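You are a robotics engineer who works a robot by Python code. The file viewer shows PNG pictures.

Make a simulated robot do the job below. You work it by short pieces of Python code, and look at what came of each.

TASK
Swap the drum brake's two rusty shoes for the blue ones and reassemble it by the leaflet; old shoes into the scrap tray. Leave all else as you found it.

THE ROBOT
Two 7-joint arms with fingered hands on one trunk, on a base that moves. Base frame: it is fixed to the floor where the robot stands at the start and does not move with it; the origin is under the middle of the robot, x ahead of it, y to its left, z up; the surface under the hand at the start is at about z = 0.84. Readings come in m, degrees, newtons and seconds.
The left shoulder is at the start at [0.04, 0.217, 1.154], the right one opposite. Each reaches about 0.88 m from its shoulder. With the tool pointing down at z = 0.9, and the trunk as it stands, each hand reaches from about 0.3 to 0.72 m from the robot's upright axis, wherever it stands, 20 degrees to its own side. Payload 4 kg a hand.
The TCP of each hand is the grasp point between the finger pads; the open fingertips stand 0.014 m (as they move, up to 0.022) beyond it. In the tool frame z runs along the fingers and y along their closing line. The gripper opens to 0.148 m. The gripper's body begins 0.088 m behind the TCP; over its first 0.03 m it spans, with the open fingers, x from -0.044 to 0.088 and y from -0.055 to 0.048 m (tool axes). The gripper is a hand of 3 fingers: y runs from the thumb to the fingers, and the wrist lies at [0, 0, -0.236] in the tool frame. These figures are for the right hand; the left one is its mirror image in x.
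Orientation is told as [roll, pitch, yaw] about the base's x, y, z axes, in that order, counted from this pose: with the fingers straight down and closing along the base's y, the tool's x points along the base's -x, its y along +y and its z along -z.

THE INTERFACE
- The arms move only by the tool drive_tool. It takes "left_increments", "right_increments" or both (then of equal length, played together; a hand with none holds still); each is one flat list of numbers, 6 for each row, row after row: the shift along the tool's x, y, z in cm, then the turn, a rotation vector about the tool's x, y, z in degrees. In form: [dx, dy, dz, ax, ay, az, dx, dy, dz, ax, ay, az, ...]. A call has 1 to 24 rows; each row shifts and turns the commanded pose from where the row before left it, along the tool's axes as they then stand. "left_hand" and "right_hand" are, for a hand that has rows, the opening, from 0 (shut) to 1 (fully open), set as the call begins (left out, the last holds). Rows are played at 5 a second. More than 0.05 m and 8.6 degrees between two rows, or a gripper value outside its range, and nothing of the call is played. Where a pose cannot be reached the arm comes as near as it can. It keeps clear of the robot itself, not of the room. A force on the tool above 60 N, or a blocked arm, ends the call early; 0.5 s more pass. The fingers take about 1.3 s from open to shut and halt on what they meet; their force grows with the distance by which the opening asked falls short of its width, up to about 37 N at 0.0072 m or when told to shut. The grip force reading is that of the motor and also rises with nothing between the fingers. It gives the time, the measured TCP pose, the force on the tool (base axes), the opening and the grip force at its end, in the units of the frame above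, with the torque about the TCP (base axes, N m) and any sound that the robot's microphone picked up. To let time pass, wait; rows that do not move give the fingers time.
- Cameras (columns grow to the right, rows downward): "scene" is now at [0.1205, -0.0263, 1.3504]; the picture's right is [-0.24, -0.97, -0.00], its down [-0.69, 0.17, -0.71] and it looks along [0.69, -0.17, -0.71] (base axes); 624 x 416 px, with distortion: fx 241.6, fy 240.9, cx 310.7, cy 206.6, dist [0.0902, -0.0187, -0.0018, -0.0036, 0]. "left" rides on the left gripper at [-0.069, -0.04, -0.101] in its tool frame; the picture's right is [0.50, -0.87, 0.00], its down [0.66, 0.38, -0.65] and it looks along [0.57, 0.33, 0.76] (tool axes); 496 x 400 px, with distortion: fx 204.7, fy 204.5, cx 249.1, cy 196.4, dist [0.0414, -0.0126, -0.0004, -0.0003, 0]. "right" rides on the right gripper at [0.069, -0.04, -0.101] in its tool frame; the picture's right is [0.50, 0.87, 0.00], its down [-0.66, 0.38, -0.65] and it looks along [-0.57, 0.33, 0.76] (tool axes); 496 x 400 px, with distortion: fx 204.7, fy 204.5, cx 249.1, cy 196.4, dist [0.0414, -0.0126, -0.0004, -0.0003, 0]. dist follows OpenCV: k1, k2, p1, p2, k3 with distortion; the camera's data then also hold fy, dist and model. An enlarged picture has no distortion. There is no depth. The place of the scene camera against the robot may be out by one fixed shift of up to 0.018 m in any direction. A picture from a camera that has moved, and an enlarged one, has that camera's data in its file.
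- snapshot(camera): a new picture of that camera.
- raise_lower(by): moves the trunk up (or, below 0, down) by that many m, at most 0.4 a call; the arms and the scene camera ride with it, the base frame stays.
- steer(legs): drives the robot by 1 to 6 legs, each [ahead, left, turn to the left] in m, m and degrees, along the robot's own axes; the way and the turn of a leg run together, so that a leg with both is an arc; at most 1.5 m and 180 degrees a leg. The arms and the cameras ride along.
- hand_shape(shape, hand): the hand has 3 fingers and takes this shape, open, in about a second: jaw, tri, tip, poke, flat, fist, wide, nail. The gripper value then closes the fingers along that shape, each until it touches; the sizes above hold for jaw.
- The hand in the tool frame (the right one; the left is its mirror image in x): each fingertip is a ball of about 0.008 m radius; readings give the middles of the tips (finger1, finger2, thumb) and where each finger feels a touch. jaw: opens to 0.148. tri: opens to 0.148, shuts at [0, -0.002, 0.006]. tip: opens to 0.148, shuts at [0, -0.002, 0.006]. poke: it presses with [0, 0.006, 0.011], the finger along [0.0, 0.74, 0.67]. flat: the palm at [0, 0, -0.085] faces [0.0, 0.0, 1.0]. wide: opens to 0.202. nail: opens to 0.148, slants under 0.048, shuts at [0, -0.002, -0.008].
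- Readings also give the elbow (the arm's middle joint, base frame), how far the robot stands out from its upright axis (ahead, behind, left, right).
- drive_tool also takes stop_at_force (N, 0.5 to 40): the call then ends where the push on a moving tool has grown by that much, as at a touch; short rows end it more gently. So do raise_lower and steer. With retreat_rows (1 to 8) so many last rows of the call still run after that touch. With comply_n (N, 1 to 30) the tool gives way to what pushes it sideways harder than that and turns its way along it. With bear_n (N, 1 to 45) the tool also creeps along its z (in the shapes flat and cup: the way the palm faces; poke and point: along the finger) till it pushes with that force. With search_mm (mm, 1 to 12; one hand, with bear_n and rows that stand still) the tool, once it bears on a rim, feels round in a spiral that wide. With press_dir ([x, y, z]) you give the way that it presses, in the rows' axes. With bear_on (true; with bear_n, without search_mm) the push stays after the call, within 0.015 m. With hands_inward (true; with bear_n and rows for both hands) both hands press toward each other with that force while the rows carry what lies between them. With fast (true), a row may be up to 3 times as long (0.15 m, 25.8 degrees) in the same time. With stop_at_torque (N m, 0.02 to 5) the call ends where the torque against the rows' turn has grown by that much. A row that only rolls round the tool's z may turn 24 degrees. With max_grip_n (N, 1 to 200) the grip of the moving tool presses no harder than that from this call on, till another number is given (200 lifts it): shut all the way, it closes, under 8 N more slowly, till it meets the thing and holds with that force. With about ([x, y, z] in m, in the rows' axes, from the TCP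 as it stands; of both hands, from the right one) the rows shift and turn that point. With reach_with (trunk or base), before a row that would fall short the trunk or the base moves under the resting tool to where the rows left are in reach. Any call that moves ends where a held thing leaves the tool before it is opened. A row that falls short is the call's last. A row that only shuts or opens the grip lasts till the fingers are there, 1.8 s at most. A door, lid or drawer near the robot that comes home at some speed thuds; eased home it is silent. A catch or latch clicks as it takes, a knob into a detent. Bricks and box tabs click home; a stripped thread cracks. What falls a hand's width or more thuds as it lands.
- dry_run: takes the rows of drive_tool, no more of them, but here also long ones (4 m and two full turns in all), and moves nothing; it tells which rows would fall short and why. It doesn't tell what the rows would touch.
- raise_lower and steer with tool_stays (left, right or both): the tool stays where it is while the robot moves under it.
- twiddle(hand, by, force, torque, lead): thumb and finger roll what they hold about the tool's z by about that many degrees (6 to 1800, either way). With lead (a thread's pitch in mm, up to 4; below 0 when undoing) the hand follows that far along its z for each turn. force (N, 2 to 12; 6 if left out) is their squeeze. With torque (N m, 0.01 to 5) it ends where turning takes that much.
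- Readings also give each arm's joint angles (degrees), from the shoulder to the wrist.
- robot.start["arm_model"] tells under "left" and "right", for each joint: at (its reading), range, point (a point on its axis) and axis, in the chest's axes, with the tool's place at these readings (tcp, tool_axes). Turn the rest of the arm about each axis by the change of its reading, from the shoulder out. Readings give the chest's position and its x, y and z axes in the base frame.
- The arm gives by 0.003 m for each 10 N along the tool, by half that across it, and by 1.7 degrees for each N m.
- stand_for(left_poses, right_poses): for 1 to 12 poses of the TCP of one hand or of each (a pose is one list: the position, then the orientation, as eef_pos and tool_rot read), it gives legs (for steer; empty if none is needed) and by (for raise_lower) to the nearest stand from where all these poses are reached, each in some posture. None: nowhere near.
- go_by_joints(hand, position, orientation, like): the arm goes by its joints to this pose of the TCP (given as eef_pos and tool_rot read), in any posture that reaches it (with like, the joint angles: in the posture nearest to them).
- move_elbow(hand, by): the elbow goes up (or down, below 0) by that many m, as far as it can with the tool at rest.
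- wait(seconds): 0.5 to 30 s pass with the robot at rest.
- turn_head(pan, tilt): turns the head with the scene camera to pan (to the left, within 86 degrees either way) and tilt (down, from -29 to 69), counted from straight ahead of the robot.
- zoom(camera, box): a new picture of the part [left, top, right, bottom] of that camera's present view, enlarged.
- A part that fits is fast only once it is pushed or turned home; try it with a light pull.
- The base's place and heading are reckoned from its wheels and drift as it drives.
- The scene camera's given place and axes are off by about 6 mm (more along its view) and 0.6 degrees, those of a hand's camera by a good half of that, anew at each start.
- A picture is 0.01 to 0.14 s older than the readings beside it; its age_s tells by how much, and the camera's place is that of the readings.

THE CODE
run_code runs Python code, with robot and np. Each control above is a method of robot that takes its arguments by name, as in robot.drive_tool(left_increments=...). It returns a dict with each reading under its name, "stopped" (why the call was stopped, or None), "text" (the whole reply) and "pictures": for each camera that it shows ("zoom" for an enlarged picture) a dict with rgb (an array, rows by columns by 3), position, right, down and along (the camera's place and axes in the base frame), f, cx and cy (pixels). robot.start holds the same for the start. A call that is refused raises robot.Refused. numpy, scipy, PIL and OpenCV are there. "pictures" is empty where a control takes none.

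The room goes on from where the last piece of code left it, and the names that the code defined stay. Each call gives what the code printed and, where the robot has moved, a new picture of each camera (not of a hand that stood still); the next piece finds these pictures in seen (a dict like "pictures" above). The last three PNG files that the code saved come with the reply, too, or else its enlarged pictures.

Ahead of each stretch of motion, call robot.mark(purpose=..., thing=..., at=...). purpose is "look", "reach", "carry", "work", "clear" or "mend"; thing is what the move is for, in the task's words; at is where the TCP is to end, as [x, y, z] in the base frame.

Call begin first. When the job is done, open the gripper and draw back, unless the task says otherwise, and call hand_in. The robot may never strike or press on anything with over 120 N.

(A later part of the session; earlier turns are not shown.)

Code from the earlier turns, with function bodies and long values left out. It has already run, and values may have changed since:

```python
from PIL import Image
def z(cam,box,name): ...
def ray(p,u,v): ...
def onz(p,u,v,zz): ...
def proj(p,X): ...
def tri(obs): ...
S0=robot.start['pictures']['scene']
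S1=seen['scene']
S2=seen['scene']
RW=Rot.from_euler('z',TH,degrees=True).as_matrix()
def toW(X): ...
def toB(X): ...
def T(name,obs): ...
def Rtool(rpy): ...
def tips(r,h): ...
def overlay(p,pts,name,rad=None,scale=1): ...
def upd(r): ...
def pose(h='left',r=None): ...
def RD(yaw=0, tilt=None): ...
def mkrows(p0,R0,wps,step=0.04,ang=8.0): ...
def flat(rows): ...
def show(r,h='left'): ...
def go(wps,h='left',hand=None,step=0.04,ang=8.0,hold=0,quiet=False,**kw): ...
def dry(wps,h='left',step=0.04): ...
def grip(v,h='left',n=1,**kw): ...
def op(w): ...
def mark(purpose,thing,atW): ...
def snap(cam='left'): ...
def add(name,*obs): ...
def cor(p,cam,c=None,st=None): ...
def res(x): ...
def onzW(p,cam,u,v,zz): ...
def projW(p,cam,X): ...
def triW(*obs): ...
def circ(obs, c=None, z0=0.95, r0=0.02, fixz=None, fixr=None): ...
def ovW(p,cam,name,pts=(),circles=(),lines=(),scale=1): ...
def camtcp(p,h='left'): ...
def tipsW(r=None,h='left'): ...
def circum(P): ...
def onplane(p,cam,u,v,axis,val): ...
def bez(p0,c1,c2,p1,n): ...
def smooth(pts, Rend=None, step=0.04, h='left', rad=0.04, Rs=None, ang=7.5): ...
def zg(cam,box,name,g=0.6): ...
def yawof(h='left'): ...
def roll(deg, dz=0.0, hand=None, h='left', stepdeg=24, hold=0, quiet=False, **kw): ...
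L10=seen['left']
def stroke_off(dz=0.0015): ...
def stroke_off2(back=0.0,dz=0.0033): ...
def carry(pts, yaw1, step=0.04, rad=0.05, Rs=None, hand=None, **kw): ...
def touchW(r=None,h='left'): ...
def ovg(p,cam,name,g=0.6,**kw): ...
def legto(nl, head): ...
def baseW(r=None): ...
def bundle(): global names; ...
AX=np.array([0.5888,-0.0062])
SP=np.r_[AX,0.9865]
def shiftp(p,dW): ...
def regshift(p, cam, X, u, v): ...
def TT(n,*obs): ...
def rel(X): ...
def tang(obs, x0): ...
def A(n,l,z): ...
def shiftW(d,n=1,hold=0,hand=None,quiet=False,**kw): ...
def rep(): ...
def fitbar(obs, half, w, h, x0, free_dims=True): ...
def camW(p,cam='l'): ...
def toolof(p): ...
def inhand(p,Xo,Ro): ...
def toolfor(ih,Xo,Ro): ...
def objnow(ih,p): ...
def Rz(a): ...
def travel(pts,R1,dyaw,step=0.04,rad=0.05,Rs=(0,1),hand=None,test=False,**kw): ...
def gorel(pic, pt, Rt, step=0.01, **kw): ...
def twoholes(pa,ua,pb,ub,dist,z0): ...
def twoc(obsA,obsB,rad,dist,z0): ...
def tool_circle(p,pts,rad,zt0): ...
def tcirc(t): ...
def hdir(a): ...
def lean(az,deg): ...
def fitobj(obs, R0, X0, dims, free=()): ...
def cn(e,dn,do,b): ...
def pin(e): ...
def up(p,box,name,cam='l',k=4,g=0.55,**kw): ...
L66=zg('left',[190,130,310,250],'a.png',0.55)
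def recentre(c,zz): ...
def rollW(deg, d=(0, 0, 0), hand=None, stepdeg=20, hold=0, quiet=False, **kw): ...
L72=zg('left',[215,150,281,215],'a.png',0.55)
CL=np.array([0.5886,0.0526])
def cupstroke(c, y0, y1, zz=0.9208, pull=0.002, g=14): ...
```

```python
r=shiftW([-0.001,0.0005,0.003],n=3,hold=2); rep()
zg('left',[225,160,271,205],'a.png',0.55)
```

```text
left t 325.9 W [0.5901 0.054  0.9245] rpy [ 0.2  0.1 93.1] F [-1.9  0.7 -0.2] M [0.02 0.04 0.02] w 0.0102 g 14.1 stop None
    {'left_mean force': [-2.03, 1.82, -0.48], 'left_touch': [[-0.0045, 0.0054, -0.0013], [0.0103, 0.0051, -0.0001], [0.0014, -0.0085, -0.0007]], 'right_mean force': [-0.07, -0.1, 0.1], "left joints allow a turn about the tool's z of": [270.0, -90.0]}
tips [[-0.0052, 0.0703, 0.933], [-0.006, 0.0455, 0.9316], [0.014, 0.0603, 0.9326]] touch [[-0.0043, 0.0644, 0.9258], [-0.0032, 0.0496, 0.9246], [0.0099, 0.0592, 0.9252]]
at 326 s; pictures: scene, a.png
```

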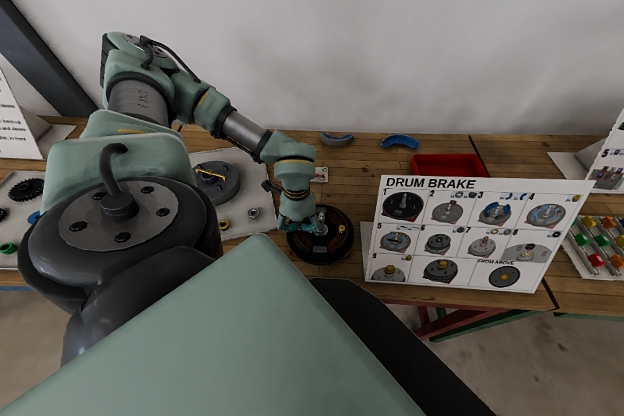

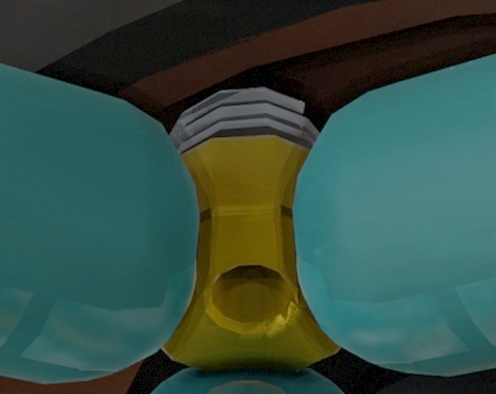

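```python
CUPLXY=[0.745,0.213]
mark('carry','left hold-down cup',CUPLXY+[0.8595])
r=shiftW([-0.001,0.0005,0.018],n=5,stop_at_force=5)
if not r['stopped']:
    p,_=pose()
    r=travel([p+[0,0.004,0.022],[0.64,0.13,0.965],CUPLXY+[0.93],CUPLXY+[0.873]],RD(93),0,step=0.028,rad=0.04)
    L73=zg('left',[215,150,281,215],'a.png',0.7)
    if not r['stopped']:
        r=shiftW([0,0,-0.020],n=12,stop_at_force=1.5)
        L74=zg('left',[215,150,281,215],'b.png',0.7)
S74=zg('scene',[282,198,360,270],'c.png',0.55)
```

```text
left t 327.4 W [0.5884 0.0527 0.9441] rpy [ 0.1  0.2 93.1] F [ 0.1  0.8 -0.4] M [-0.02  0.    0.  ] w 0.0096 g 13.8 stop None
    {'left_touch': [[-0.0049, 0.0054, -0.0017], [0.0096, 0.0043, 0.0], [0.0032, -0.0088, -0.0013]], "left joints allow a turn about the tool's z of": [270.0, -90.0]}
left t 330.2 W [0.7469 0.2148 0.8756] rpy [-0.2 -0.4 92.9] F [ 0.3  0.  -0.6] M [0.   0.02 0.01] w 0.0097 g 14.1 stop None
    {'left_touch': [[-0.0054, 0.0049, 0.0002], [0.0103, 0.0053, -0.0001], [0.0024, -0.0092, -0.001]], "left joints allow a turn about the tool's z of": [210.0, -130.0]}
left t 332.7 W [0.7468 0.2143 0.8601] rpy [-0.4 -0.4 93. ] F [ 0.3 -0.2  0. ] M [-0.03 -0.   -0.02] w 0.01 g 14.4 stop stopped in row 10 (left hand): the force on the tool changed by as much as was asked; the commanded pose now lies on the row's line, as far along as the tool got
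    {'left_touch': [[-0.0051, 0.0045, 0.0], [0.0106, 0.0038, -0.0004], [0.0024, -0.0094, -0.0019]], "left joints allow a turn about the tool's z of": [210.0, -130.0], 'stopped in row 10 (left hand)': "the force on the tool changed by as much as was asked; the commanded pose now lies on the row's line, as far along as the tool got"}
at 333 s; pictures: scene, left, a.png, b.png, c.png
```

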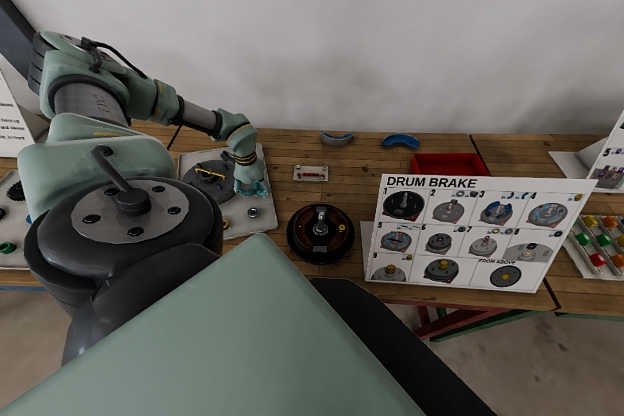

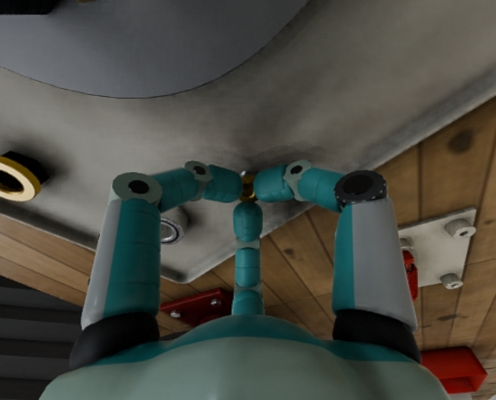

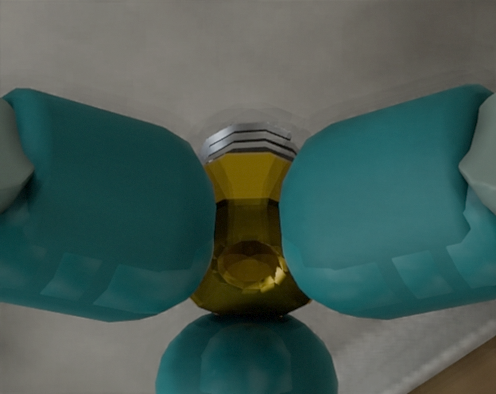

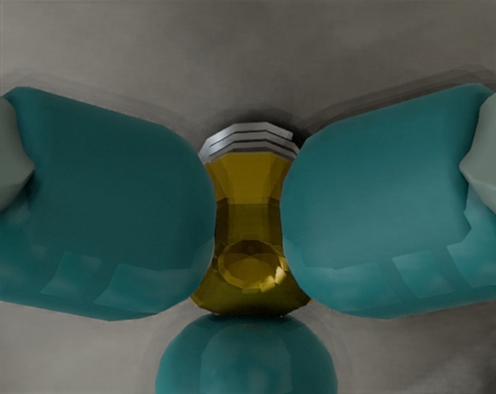

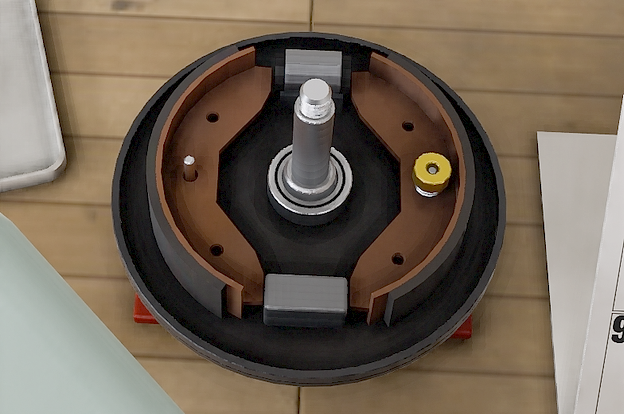

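```python
S=snap('scene'); L=snap('left')
Image.fromarray(S['rgb']).resize((1248,832),Image.LANCZOS).save('s.png')
Image.fromarray(L['rgb']).resize((992,800),Image.LANCZOS).save('l.png')
```

```text
at 333 s; pictures: s.png, l.png
```

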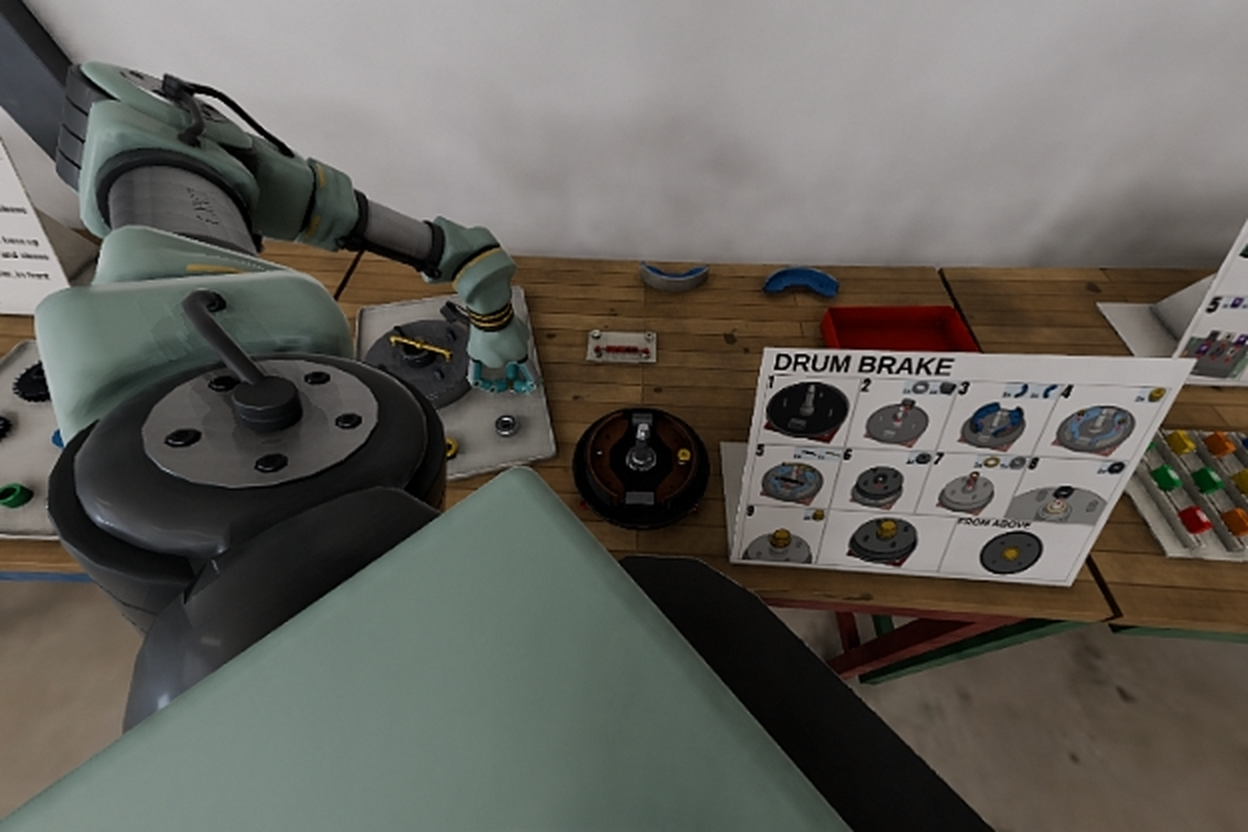

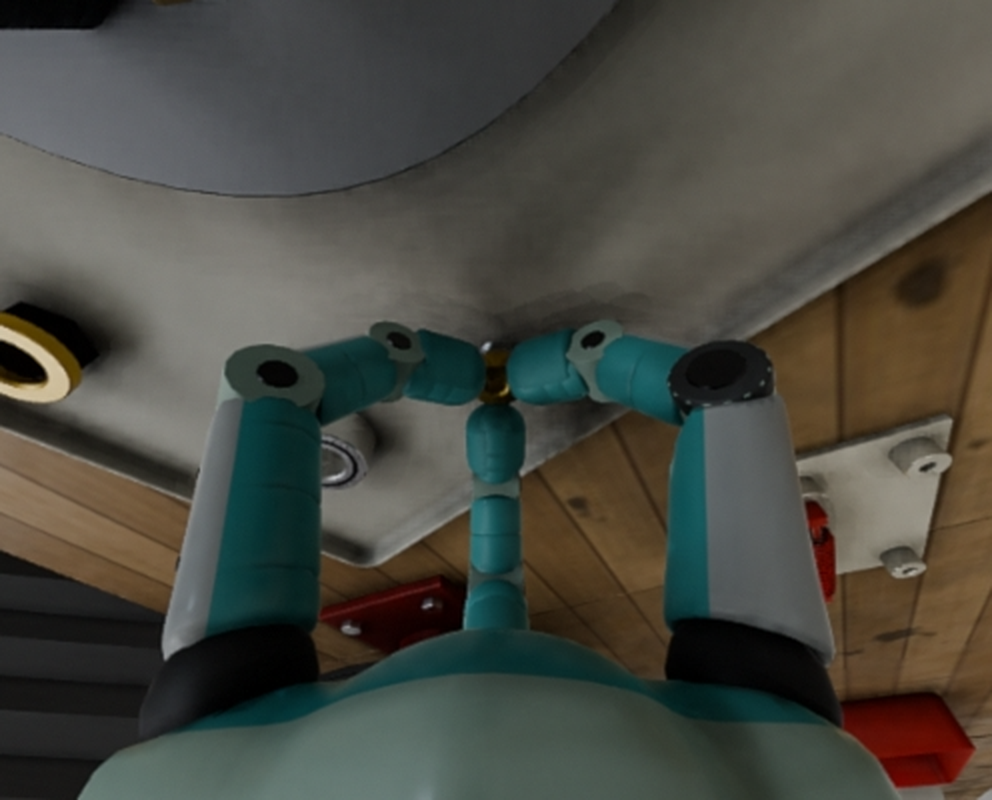

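```python
Z=zg('scene',[200,120,290,210],'z.png',0.7)
p,R=pose()
camp=p+R@np.array([-0.069,-0.04,-0.101])
ovg(Z,'s','z.png',0.7,pts=[camp,camp-[0,0,0.02],camp-[0,0,0.035],p])
print(camp)
```

```text
[0.7824 0.2845 0.9619]
at 333 s; pictures: z.png
```

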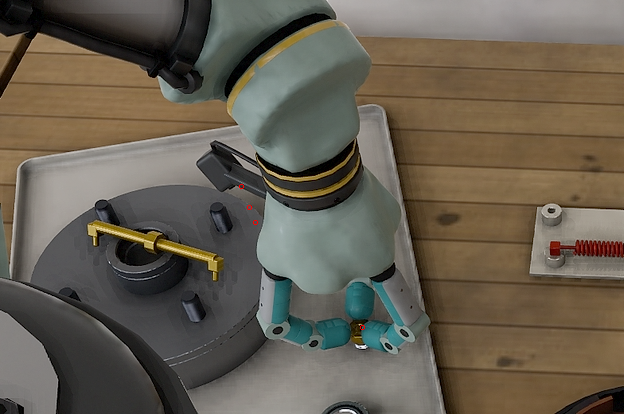

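```python
CUP1=pose()[0].copy()
mark('clear','left hold-down cup',CUP1+[0,0,0.03])
grip(op(0.028),n=1)
CR=np.array([0.5904,-0.0641])
mark('reach','right hold-down cup',[CR[0],CR[1],0.9208])
p,_=pose()
pts=[[p[0],p[1],0.93],[0.70,0.10,1.005],[CR[0]+0.02,CR[1]+0.005,1.005],[CR[0],CR[1],0.985],[CR[0],CR[1],0.955]]
print(travel(pts,RD(90),90-yawof(),rad=0.04,test=True))
r=travel(pts,RD(90),90-yawof(),rad=0.04,hold=1)
```

```text
left t 334.1 W [0.7468 0.2141 0.8597] rpy [-0.4 -0.4 93. ] F [0.  0.2 0.2] M [-0.01  0.01  0.  ] w 0.0281 g 0.0 stop None
    {'left_mean force': [-0.25, -0.04, -0.32], 'right_mean force': [-0.03, 0.04, 0.1], "left joints allow a turn about the tool's z of": [210.0, -130.0]}
every row is in reach
left fingertips at the last pose, as now bent (base frame): [[0.516, -0.266, 0.964], [0.501, -0.301, 0.964], [0.539, -0.297, 0.964]]
left t 337.9 W [ 0.5896 -0.0649  0.9566] rpy [ 0.   0.1 89.8] F [0.5 0.6 0.5] M [-0.02 -0.01  0.03] w 0.0284 g 0.1 stop None
    {"left joints allow a turn about the tool's z of": [280.0, -110.0]}
at 338 s; pictures: scene, left
```

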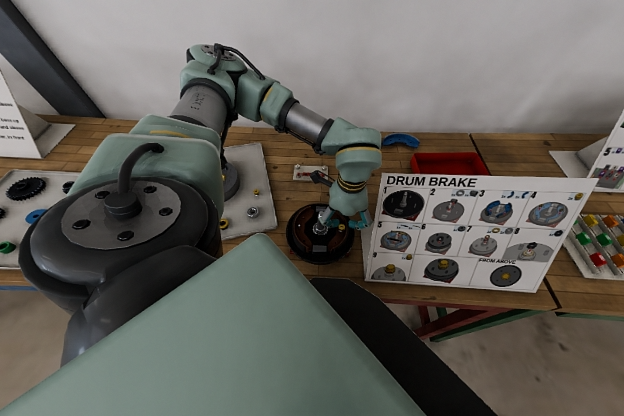

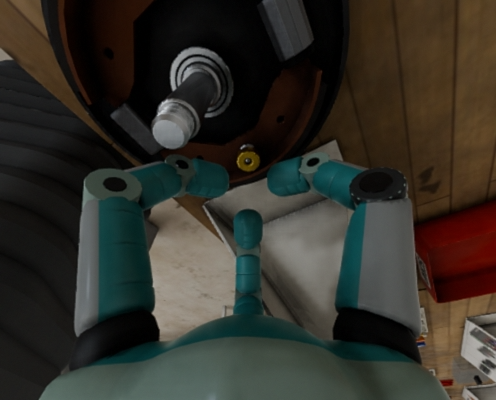

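```python
L80=zg('left',[140,90,300,220],'z.png',0.6)
ovg(L80,'l','z.png',0.6,pts=[SP],circles=[(CR[0],CR[1],0.923,0.0088),(AX[0],AX[1],0.9865,0.0085)],scale=2)
S80=zg('scene',[215,160,275,240],'z2.png',0.7)
print(L80['rgb'].shape)
```

```text
(394, 496, 3)
at 338 s; pictures: z.png, z2.png
```

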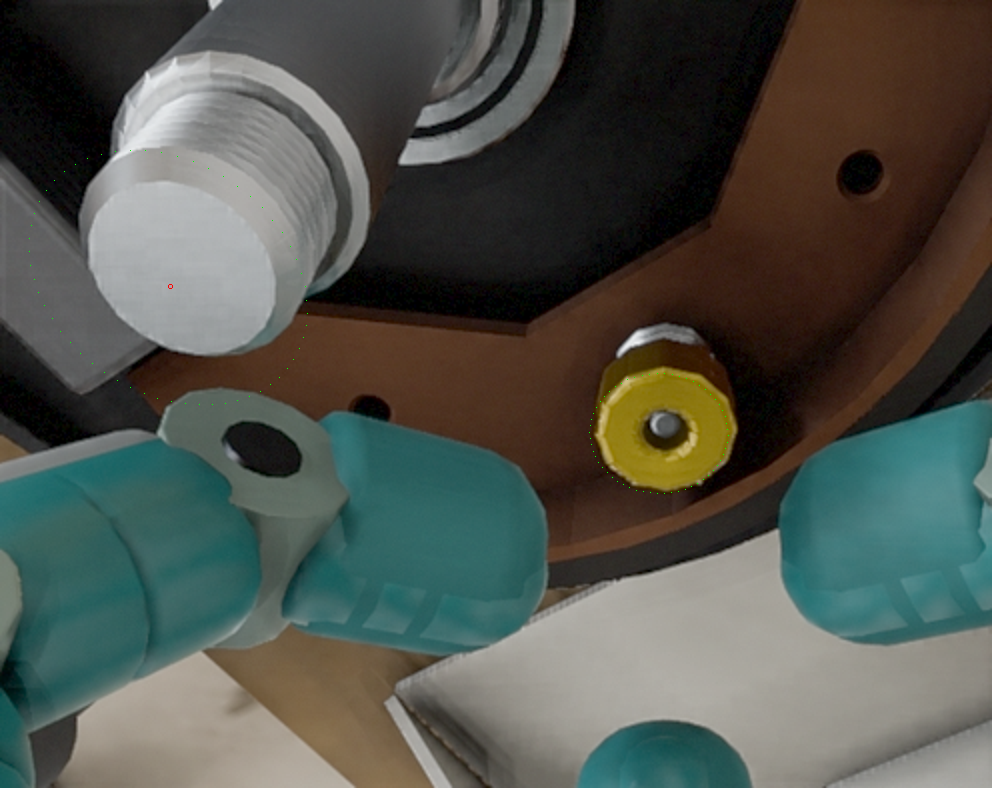

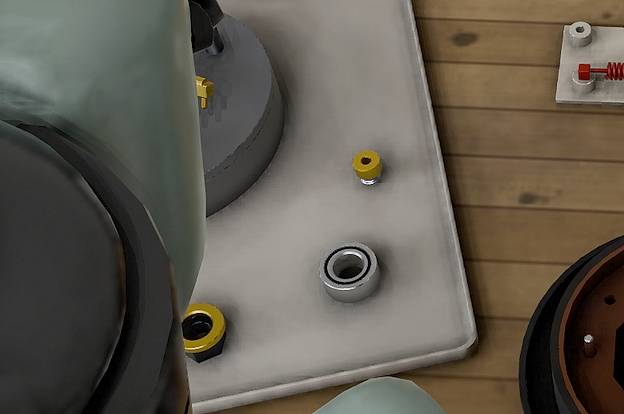

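```python
CR=onzW(L80,'l',666/2-0.25,428/2-0.25,0.923)[:2]; print(CR)
r=go([([CR[0],CR[1],0.932],RD(87),0.015),([CR[0],CR[1],0.9208],RD(87),0.006)],hand=op(0.026),stop_at_force=5,hold=1)
rep()
if not r['stopped']:
    mark('work','right hold-down cup',[CR[0],CR[1],0.923])
    r=grip(0.0,max_grip_n=14); rep()
    r=rollW(-66,[0,0,0.002],stepdeg=16,hold=2); rep()
```

```text
[ 0.5917 -0.0636]
left t 339.9 W [ 0.5911 -0.0622  0.9193] rpy [ 0.2 -0.1 87. ] F [-0.2  0.   0.2] M [-0.03  0.02  0.01] w 0.0262 g 0.0 stop None
    {"left joints allow a turn about the tool's z of": [280.0, -110.0]}
tips [[-0.0073, -0.0376, 0.9271], [-0.0097, -0.073, 0.9289], [0.0239, -0.0572, 0.9276]] touch []
left t 341.5 W [ 0.5908 -0.062   0.9198] rpy [ 0.2 -0.1 87. ] F [0.2 1.2 1.5] M [-0.03  0.04  0.02] w 0.0112 g 11.5 stop None
    {'left_mean force': [-0.19, 0.0, 0.7], 'left_touch': [[-0.006, 0.0046, -0.0011], [0.01, 0.005, -0.0014], [0.0012, -0.0078, -0.0014]], 'right_mean force': [-0.01, 0.04, -0.15], "left joints allow a turn about the tool's z of": [280.0, -110.0]}
tips [[-0.0035, -0.0443, 0.9277], [-0.0071, -0.0696, 0.9274], [0.0145, -0.0562, 0.928]] touch [[-0.0023, -0.0496, 0.9209], [-0.0035, -0.0655, 0.9212], [0.0097, -0.0574, 0.9212]]
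left t 343.2 W [ 0.5894 -0.0626  0.9223] rpy [  0.1  -0.4 153.2] F [-5.5 -0.6 -1.4] M [-0.03 -0.02 -0.03] w 0.0103 g 14.3 stop None
    {'left_mean force': [-4.52, 1.77, 0.92], 'left_touch': [[-0.0048, 0.0069, -0.0016], [0.0097, 0.0049, -0.002], [0.0031, -0.008, -0.0009]], 'right_mean force': [-0.15, -0.16, 0.36], "left joints allow a turn about the tool's z of": [340.0, -50.0]}
tips [[-0.0121, -0.0568, 0.9303], [0.0081, -0.0705, 0.9303], [0.006, -0.0451, 0.9305]] touch [[-0.0068, -0.0604, 0.9239], [0.0071, -0.0651, 0.9242], [0.007, -0.0506, 0.9232]]
at 343 s; pictures: scene, left
```

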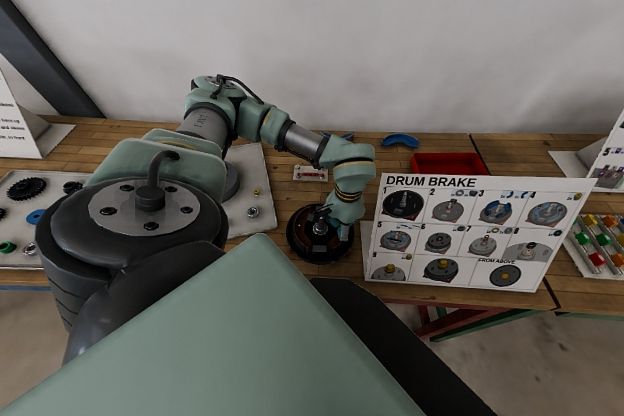

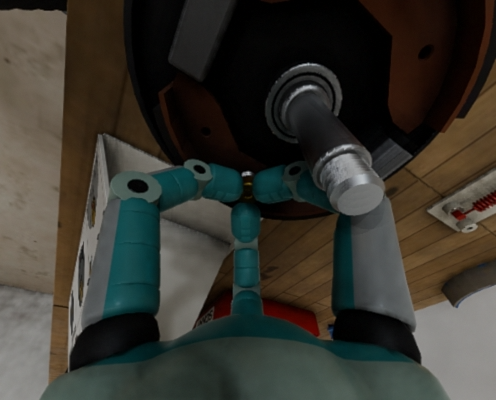

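```python
CRc=np.array([0.5903,-0.0635])
r=cupstroke(CRc,87,153); rep(); show(r)
```

```text
z 0.922 F [-2.4  0.2  0.7] Mz 0.02 w 0.0103 None None
tips [[-0.0138, -0.057, 0.9294], [0.0087, -0.0687, 0.9297], [0.0058, -0.0443, 0.9297]] touch [[-0.0078, -0.0582, 0.9234], [0.005, -0.0656, 0.9225], [0.0064, -0.0493, 0.9225]]
left t 347.9 W [ 0.5894 -0.0623  0.922 ] rpy [  0.   -0.4 152.7] F [-1.9  0.4  1. ] M [-0.02  0.01  0.02] w 0.0103 g 13.6 stop None
    {'left_mean force': [-2.1, 1.13, 0.69], 'left_touch': [[-0.0065, 0.0058, -0.0014], [0.0083, 0.0065, -0.0006], [0.0021, -0.0087, -0.0005]], 'right_mean force': [-0.04, 0.02, -0.15], "left joints allow a turn about the tool's z of": [340.0, -50.0]}
at 348 s; pictures: scene
```

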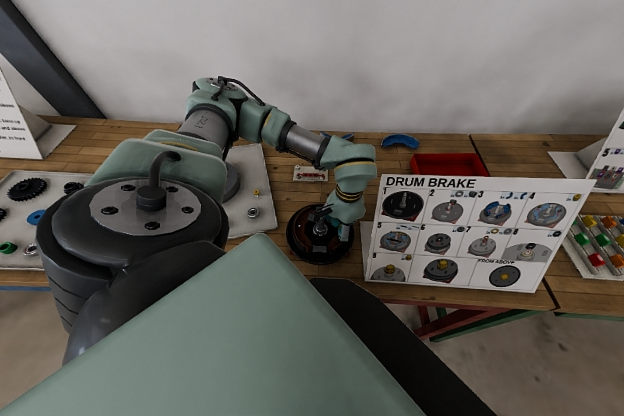

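```python
CUP2=np.array([0.795,0.226,0.8601])
mark('carry','right hold-down cup',CUP2)
r=shiftW([0,0,0.024],n=4,stop_at_force=5); rep()
L81=zg('left',[190,130,310,230],'z.png',0.6)
```

```text
left t 349.3 W [ 0.5918 -0.0636  0.9466] rpy [  0.   -0.5 152.6] F [-0.5 -0.3  0.3] M [ 0.01  0.   -0.02] w 0.0101 g 10.0 stop None
    {'left_touch': [[-0.0063, 0.0058, -0.0004], [0.0089, 0.0052, -0.0003], [0.0017, -0.0084, -0.0012]], "left joints allow a turn about the tool's z of": [340.0, -50.0]}
tips [[-0.0098, -0.0584, 0.9546], [0.0125, -0.0699, 0.9527], [0.0082, -0.0457, 0.9543]] touch [[-0.0053, -0.0597, 0.9471], [0.0085, -0.0661, 0.9468], [0.0084, -0.0508, 0.9478]]
at 349 s; pictures: scene, left, z.png
```

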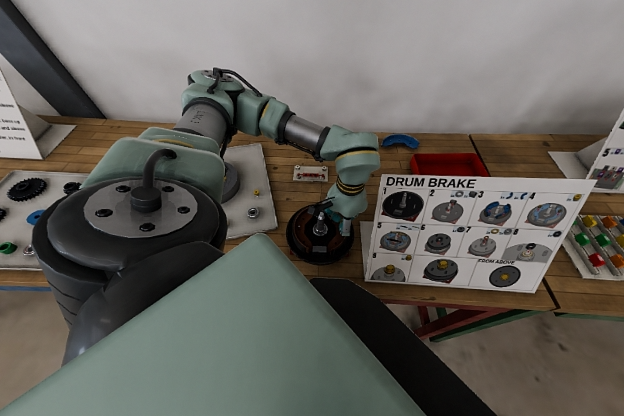

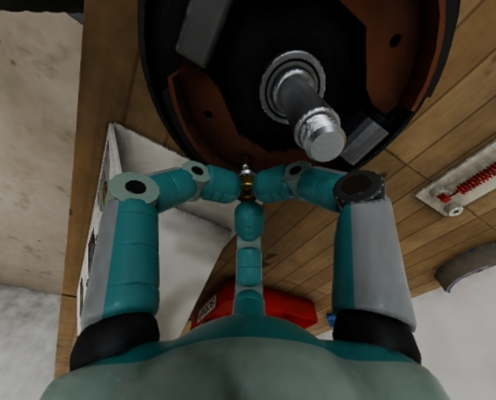

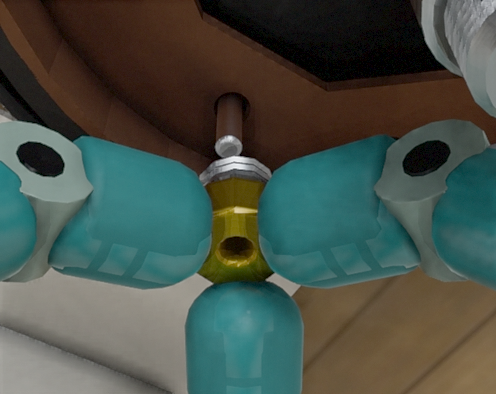

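```python
for uv in [(462,352),(445,250),(425,100),(410,10)]:
    print(onzW(S80,'s',*uv,0.853))
print('cup1',onzW(S80,'s',367,160,0.8615))
print('drum edge',[onzW(S80,'s',*uv,0.8435) for uv in [(285,125),(265,175),(230,205)]])
```

```text
[0.6122 0.1331 0.853 ]
[0.6844 0.1549 0.853 ]
[0.8071 0.1886 0.853 ]
[0.8921 0.2141 0.853 ]
cup1 [0.7459 0.2148 0.8615]
drum edge [array([0.7868, 0.2829, 0.8435]), array([0.7431, 0.286 , 0.8435]), array([0.7172, 0.3027, 0.8435])]
at 349 s; pictures: none, as the robot has not moved
```

```python
CUP2=np.array([0.798,0.228,0.8601])
mark('carry','right hold-down cup',CUP2)
p,_=pose()
pts=[[p[0],p[1],1.012],[0.70,0.02,1.012],[CUP2[0],CUP2[1],0.94],[CUP2[0],CUP2[1],0.870]]
print(travel(pts,RD(128),128-yawof(),rad=0.035,Rs=(0.25,0.9),test=True))
r=travel(pts,RD(128),128-yawof(),rad=0.035,Rs=(0.25,0.9))
if not r['stopped']:
    r=shiftW([0,0,-0.014],n=10,stop_at_force=1.5); rep()
```

```text
every row is in reach
left fingertips at the last pose, as now bent (base frame): [[0.814, -0.09, 0.878], [0.82, -0.114, 0.877], [0.836, -0.095, 0.878]]
left t 352.7 W [0.7961 0.2312 0.868 ] rpy [  0.    0.1 128.3] F [0.  0.2 0.3] M [0.03 0.01 0.01] w 0.0102 g 9.7 stop None
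    {'left_touch': [[-0.0071, 0.006, 0.0], [0.0081, 0.006, -0.0006], [0.0017, -0.0078, -0.0014]], "left joints allow a turn about the tool's z of": [230.0, -110.0]}
left t 355.1 W [0.7989 0.2298 0.8594] rpy [ -0.1   0.1 128.3] F [-0.   0.3 -0.3] M [-0.02 -0.02  0.  ] w 0.0101 g 11.4 stop stopped in row 10 (left hand): the force on the tool changed by as much as was asked; the commanded pose now lies on the row's line, as far along as the tool got
    {'left_touch': [[-0.0058, 0.006, -0.0003], [0.0095, 0.0052, -0.0015], [0.0018, -0.0086, 0.0]], "left joints allow a turn about the tool's z of": [230.0, -110.0], 'stopped in row 10 (left hand)': "the force on the tool changed by as much as was asked; the commanded pose now lies on the row's line, as far along as the tool got"}
tips [[0.1972, 0.2409, 0.867], [0.2127, 0.2211, 0.8665], [0.2196, 0.2445, 0.8671]] touch [[0.2018, 0.2368, 0.8597], [0.2119, 0.2253, 0.8609], [0.2179, 0.2399, 0.8594]]
at 355 s; pictures: scene, left
```

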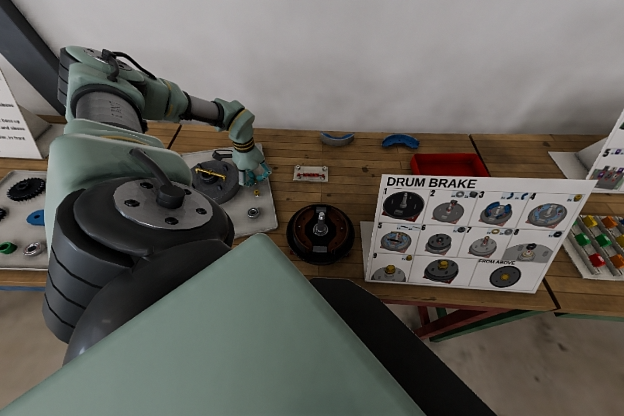

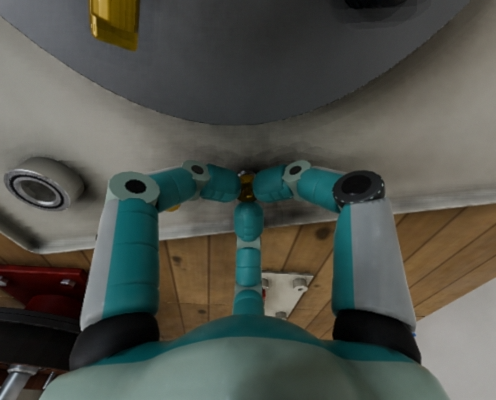

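```python
CUP2=pose()[0].copy()
SB1=zg('scene',[275,195,365,270],'z1.png',0.55)
SB2=zg('scene',[310,120,370,160],'z2.png',0.7)
SB3=zg('scene',[372,120,432,160],'z3.png',0.7)
for n in ('z1','z2','z3'):
    im=Image.open(n+'.png'); im.resize((im.width*2,im.height*2),Image.LANCZOS).save(n+'.png')
```

```text
at 355 s; pictures: z1.png, z2.png, z3.png
```

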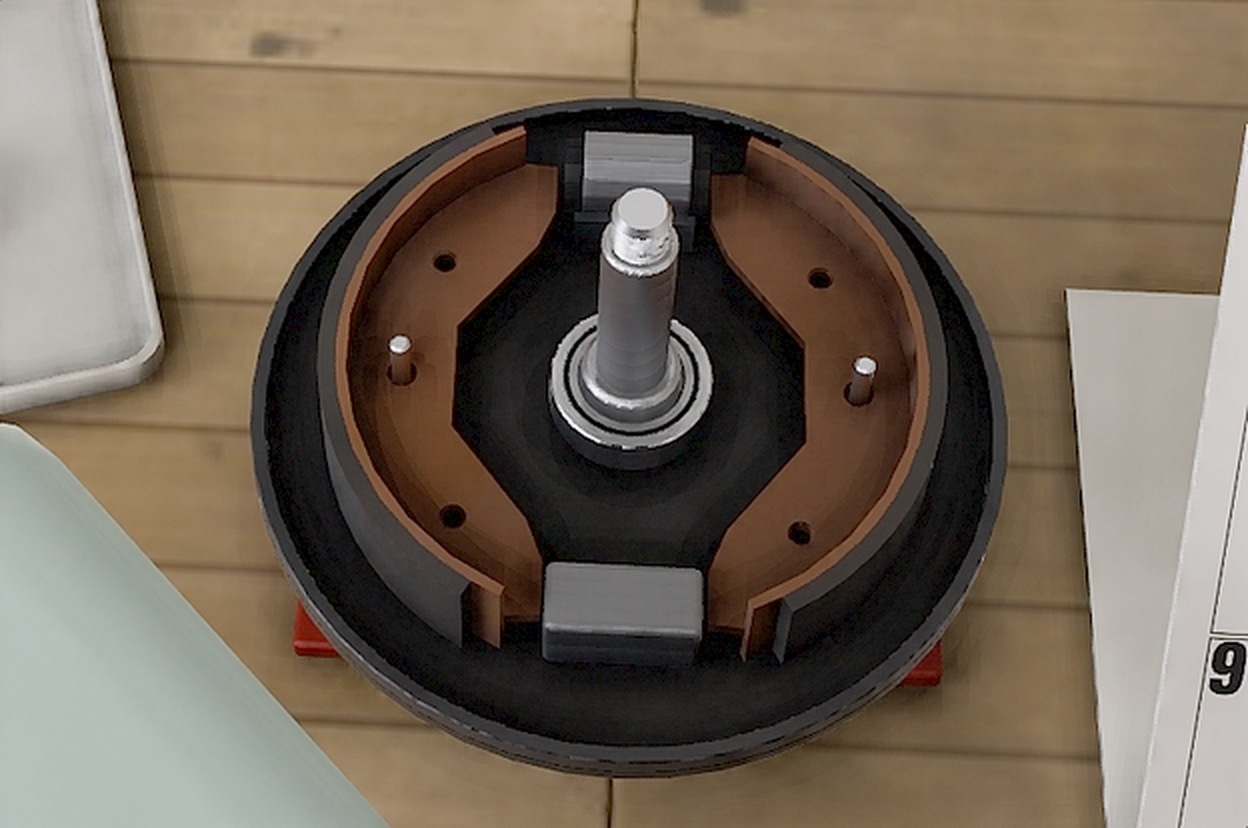

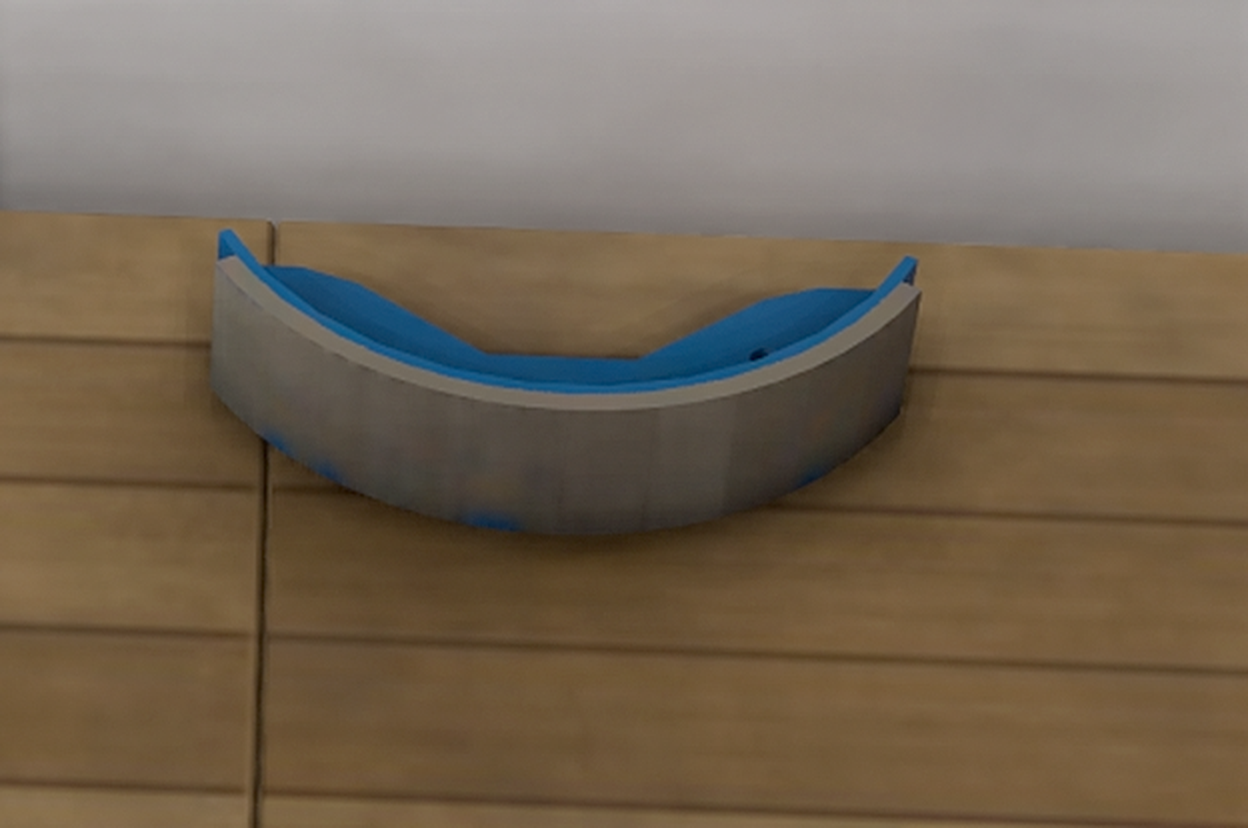

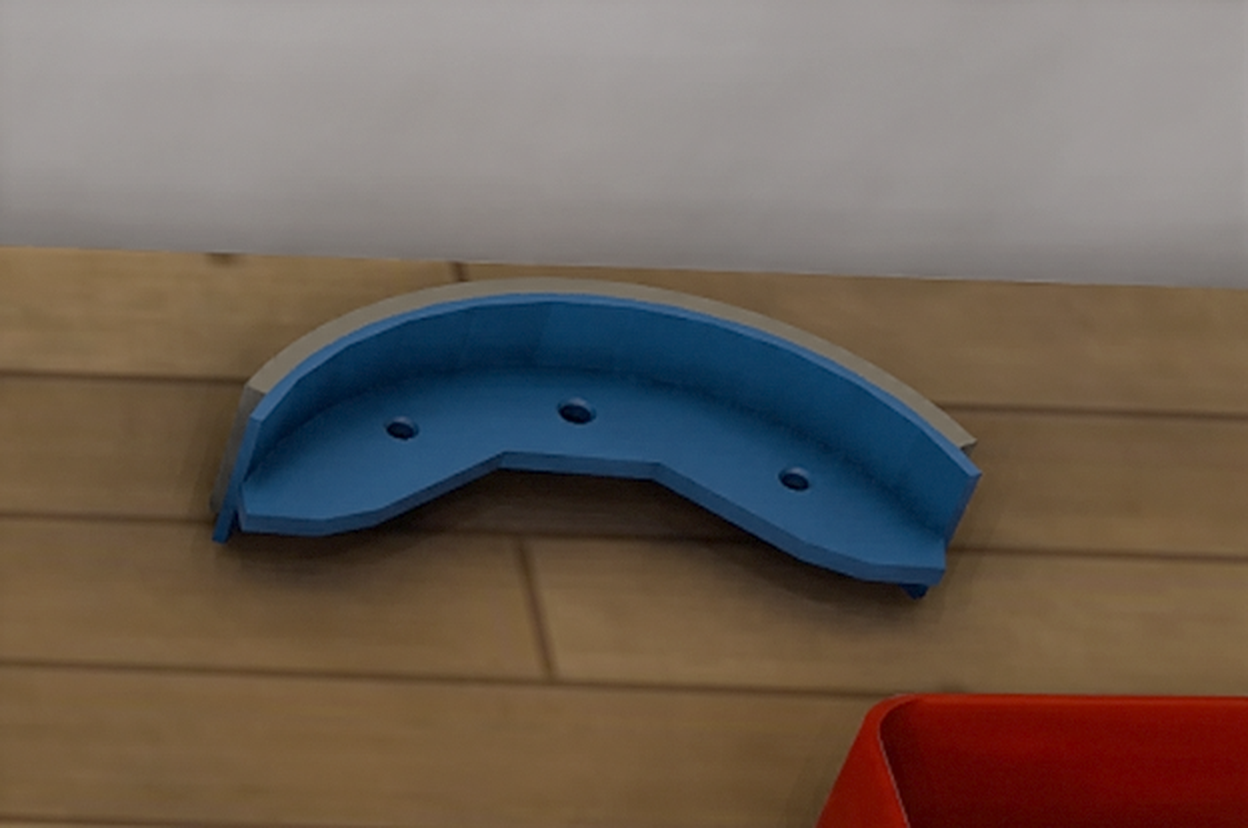

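```python
h2=lambda u,v:((u+0.5)/2-0.5,(v+0.5)/2-0.5)
def pts_on(p,L,z): return np.array([onzW(p,'s',*h2(*uv),z) for uv in L])
old=pts_on(SB1,[(445,262),(401,373),(453,516),(820,278),(859,393),(799,532),(458,326),(454,426),(804,345),(806,440),(557,168),(712,177),(525,166),(748,177)],0.905)
print(rel(old))
oldr=pts_on(SB1,[(524,128),(751,140),(502,588),(750,601),(462,592),(789,603)],0.920); print(rel(oldr))
print('old bottom',[ (z,rel(pts_on(SB1,[(462,645),(784,660),(500,646),(745,660)],z)).tolist()) for z in (0.886,0.888,0.890)])
for zz in (0.855,0.857):
    b2=pts_on(SB3,[(402,428),(577,410),(794,479),(503,453),(659,463)],zz); print(b2,np.linalg.norm(b2[0]-b2[1]),np.linalg.norm(b2[2]-b2[1]),np.linalg.norm(b2[3]-b2[4]))
print(pts_on(SB3,[(258,419),(975,475)],0.871),pts_on(SB3,[(220,542),(920,597)],0.840))
b1=pts_on(SB2,[(759,355),(487,355),(640,359)],0.856); print(b1); print(pts_on(SB2,[(226,232),(910,259),(575,408)],0.871),pts_on(SB2,[(575,535)],0.84))
print('table back edge',pts_on(SB2,[(50,213),(1200,252)],0.84))
```

```text
[[ 0.0327  0.0509  0.905 ]
 [-0.0015  0.0593  0.905 ]
 [-0.0411  0.0427  0.905 ]
 [ 0.0342 -0.0474  0.905 ]
 [ 0.0004 -0.0574  0.905 ]
 [-0.0398 -0.0425  0.905 ]
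 [ 0.0134  0.0459  0.905 ]
 [-0.0159  0.0446  0.905 ]
 [ 0.0136 -0.0433  0.905 ]
 [-0.0141 -0.044   0.905 ]
 [ 0.0645  0.0234  0.905 ]
 [ 0.0643 -0.0183  0.905 ]
 [ 0.0646  0.032   0.905 ]
 [ 0.065  -0.028   0.905 ]]
[[ 0.0665  0.0324  0.92  ]
 [ 0.0666 -0.0278  0.92  ]
 [-0.0667  0.0286  0.92  ]
 [-0.0662 -0.0299  0.92  ]
 [-0.0684  0.038   0.92  ]
 [-0.0661 -0.0391  0.92  ]]
old bottom [(0.886, [[-0.0666, 0.0389, 0.886], [-0.0653, -0.0405, 0.886], [-0.0662, 0.0295, 0.886], [-0.0659, -0.0309, 0.886]]), (0.888, [[-0.0675, 0.0387, 0.888], [-0.0662, -0.0404, 0.888], [-0.0671, 0.0294, 0.888], [-0.0668, -0.0308, 0.888]]), (0.89, [[-0.0684, 0.0386, 0.89], [-0.0671, -0.0402, 0.89], [-0.068, 0.0293, 0.89], [-0.0677, -0.0307, 0.89]])]
[[ 1.0404 -0.2656  0.855 ]
 [ 1.0479 -0.3     0.855 ]
 [ 1.0303 -0.3386  0.855 ]
 [ 1.0343 -0.2841  0.855 ]
 [ 1.0333 -0.3135  0.855 ]] 0.035212185120417856 0.04236833584522568 0.029458076426526914
[[ 1.0379 -0.2648  0.857 ]
 [ 1.0454 -0.2991  0.857 ]
 [ 1.0278 -0.3375  0.857 ]
 [ 1.0318 -0.2832  0.857 ]
 [ 1.0308 -0.3126  0.857 ]] 0.035102653485631595 0.04223654416366899 0.0293664436222115
[[ 1.0215 -0.2323  0.871 ]
 [ 1.0141 -0.364   0.871 ]] [[ 1.0229 -0.2326  0.84  ]
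 [ 1.0157 -0.3649  0.84  ]]
[[ 1.0527 -0.0914  0.856 ]
 [ 1.0493 -0.0386  0.856 ]
 [ 1.05   -0.0683  0.856 ]]
[[ 1.064   0.0134  0.871 ]
 [ 1.0643 -0.119   0.871 ]
 [ 1.0162 -0.0545  0.871 ]] [[ 1.0168 -0.0572  0.84  ]]
table back edge [[ 1.1082  0.0504  0.84  ]
 [ 1.1107 -0.1835  0.84  ]]
at 355 s; pictures: none, as the robot has not moved
```

```python
pics={k:v for k,v in list(globals().items()) if isinstance(v,dict) and 'rgb' in v and 'along' in v}
pics['start_scene']=robot.start['pictures']['scene']; pics['start_right']=robot.start['pictures'].get('right'); pics['start_left']=robot.start['pictures'].get('left')
for k,v in pics.items():
    if v is None: continue
    a=toW(v['along']); 
    if v['f']<400: print(k,np.round(toW(v['position']),3),np.round(a,2),round(v['f']),v['rgb'].shape[:2])
```

```text
S0 [0.121 0.023 1.35 ] [ 0.7   0.11 -0.71] 242 (416, 624)
R0 [ 0.446 -0.297  1.238] [ 0.39  0.52 -0.76] 205 (400, 496)
L0 [0.494 0.173 1.276] [-0.65  0.08 -0.76] 205 (400, 496)
S1 [ 0.121 -0.022  1.355] [ 0.71 -0.22 -0.67] 242 (416, 624)
Lz [0.494 0.173 1.276] [-0.65  0.08 -0.76] 211 (394, 496)
S2 [ 0.23 -0.06  1.5 ] [ 0.61 -0.05 -0.79] 242 (416, 624)
R2 [ 0.41  -0.497  1.398] [ 0.56  0.33 -0.76] 205 (400, 496)
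L2 [ 0.637 -0.082  1.438] [-0.57  0.33 -0.76] 205 (400, 496)
L3 [ 0.652 -0.044  1.151] [-0.57  0.32 -0.76] 205 (400, 496)
S3 [ 0.231 -0.06   1.499] [ 0.61 -0.05 -0.79] 242 (416, 624)
L4 [ 0.655 -0.049  1.077] [-0.56  0.33 -0.76] 205 (400, 496)
S5 [ 0.231 -0.06   1.499] [ 0.61 -0.05 -0.79] 242 (416, 624)
L5 [ 0.656 -0.051  1.144] [-0.56  0.33 -0.76] 205 (400, 496)
R5 [ 0.41  -0.497  1.398] [ 0.56  0.33 -0.76] 205 (400, 496)
L5b [ 0.656 -0.051  1.144] [-0.56  0.33 -0.76] 284 (394, 496)
L10 [0.509 0.006 1.087] [ 0.65 -0.12 -0.75] 205 (400, 496)
S [ 0.245 -0.007  1.496] [ 0.59  0.04 -0.81] 242 (416, 624)
SA [ 0.231 -0.06   1.503] [ 0.61 -0.05 -0.79] 242 (416, 624)
LA [ 0.666 -0.006  1.141] [-0.65 -0.   -0.76] 205 (400, 496)
LB [ 0.663 -0.001  1.14 ] [-0.66 -0.01 -0.75] 205 (400, 496)
SB [ 0.244 -0.008  1.5  ] [ 0.59  0.04 -0.81] 242 (416, 624)
S26 [ 0.244 -0.006  1.502] [ 0.59  0.04 -0.81] 242 (416, 624)
L27 [0.676 0.064 1.124] [-0.32 -0.57 -0.76] 205 (400, 496)
S27 [ 0.244 -0.008  1.504] [ 0.59  0.04 -0.81] 242 (416, 624)
L28 [0.509 0.06  1.116] [ 0.33 -0.57 -0.76] 205 (400, 496)
L [0.782 0.283 0.961] [-0.29 -0.58 -0.76] 205 (400, 496)
S64 [ 0.243 -0.006  1.497] [ 0.59  0.04 -0.81] 242 (416, 624)
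start_scene [0.121 0.023 1.35 ] [ 0.7   0.11 -0.71] 242 (416, 624)
start_right [ 0.446 -0.297  1.238] [ 0.39  0.52 -0.76] 205 (400, 496)
start_left [0.494 0.173 1.276] [-0.65  0.08 -0.76] 205 (400, 496)
at 355 s; pictures: none, as the robot has not moved
```

```python
import cv2
from scipy.ndimage import gaussian_filter
def warp(p,cam,nw,ls,zs):
    LL,ZZ=np.meshgrid(ls,zs); X=np.stack([np.full(LL.size,nw),LL.ravel(),ZZ.ravel()],1)
    uv=projW(p,cam,X).reshape(LL.shape+(2,)).astype(np.float32)
    g=p['rgb'].astype(np.float32).mean(2)
    return cv2.remap(g,uv[...,0],uv[...,1],cv2.INTER_LINEAR,borderValue=np.nan)
ls=np.arange(0.35,-0.95,-0.004); zs=np.arange(1.35,0.88,-0.004)
ims=[]
for p,c in ((S0,'s'),(S1,'s'),(S2,'s'),(S,'s'),(L10,'l')):
    w=warp(p,c,1.15,ls,zs); w=np.nan_to_num(w,nan=0); m=np.median(w[w>50]); ims.append(np.clip(128+(w-m)*3,0,255))
Image.fromarray(np.vstack(ims).astype(np.uint8)).resize((650,len(zs)*10)).save('w.png')
Image.fromarray(L10['rgb']).save('l.png')
```

```text
at 355 s; pictures: w.png, l.png
```

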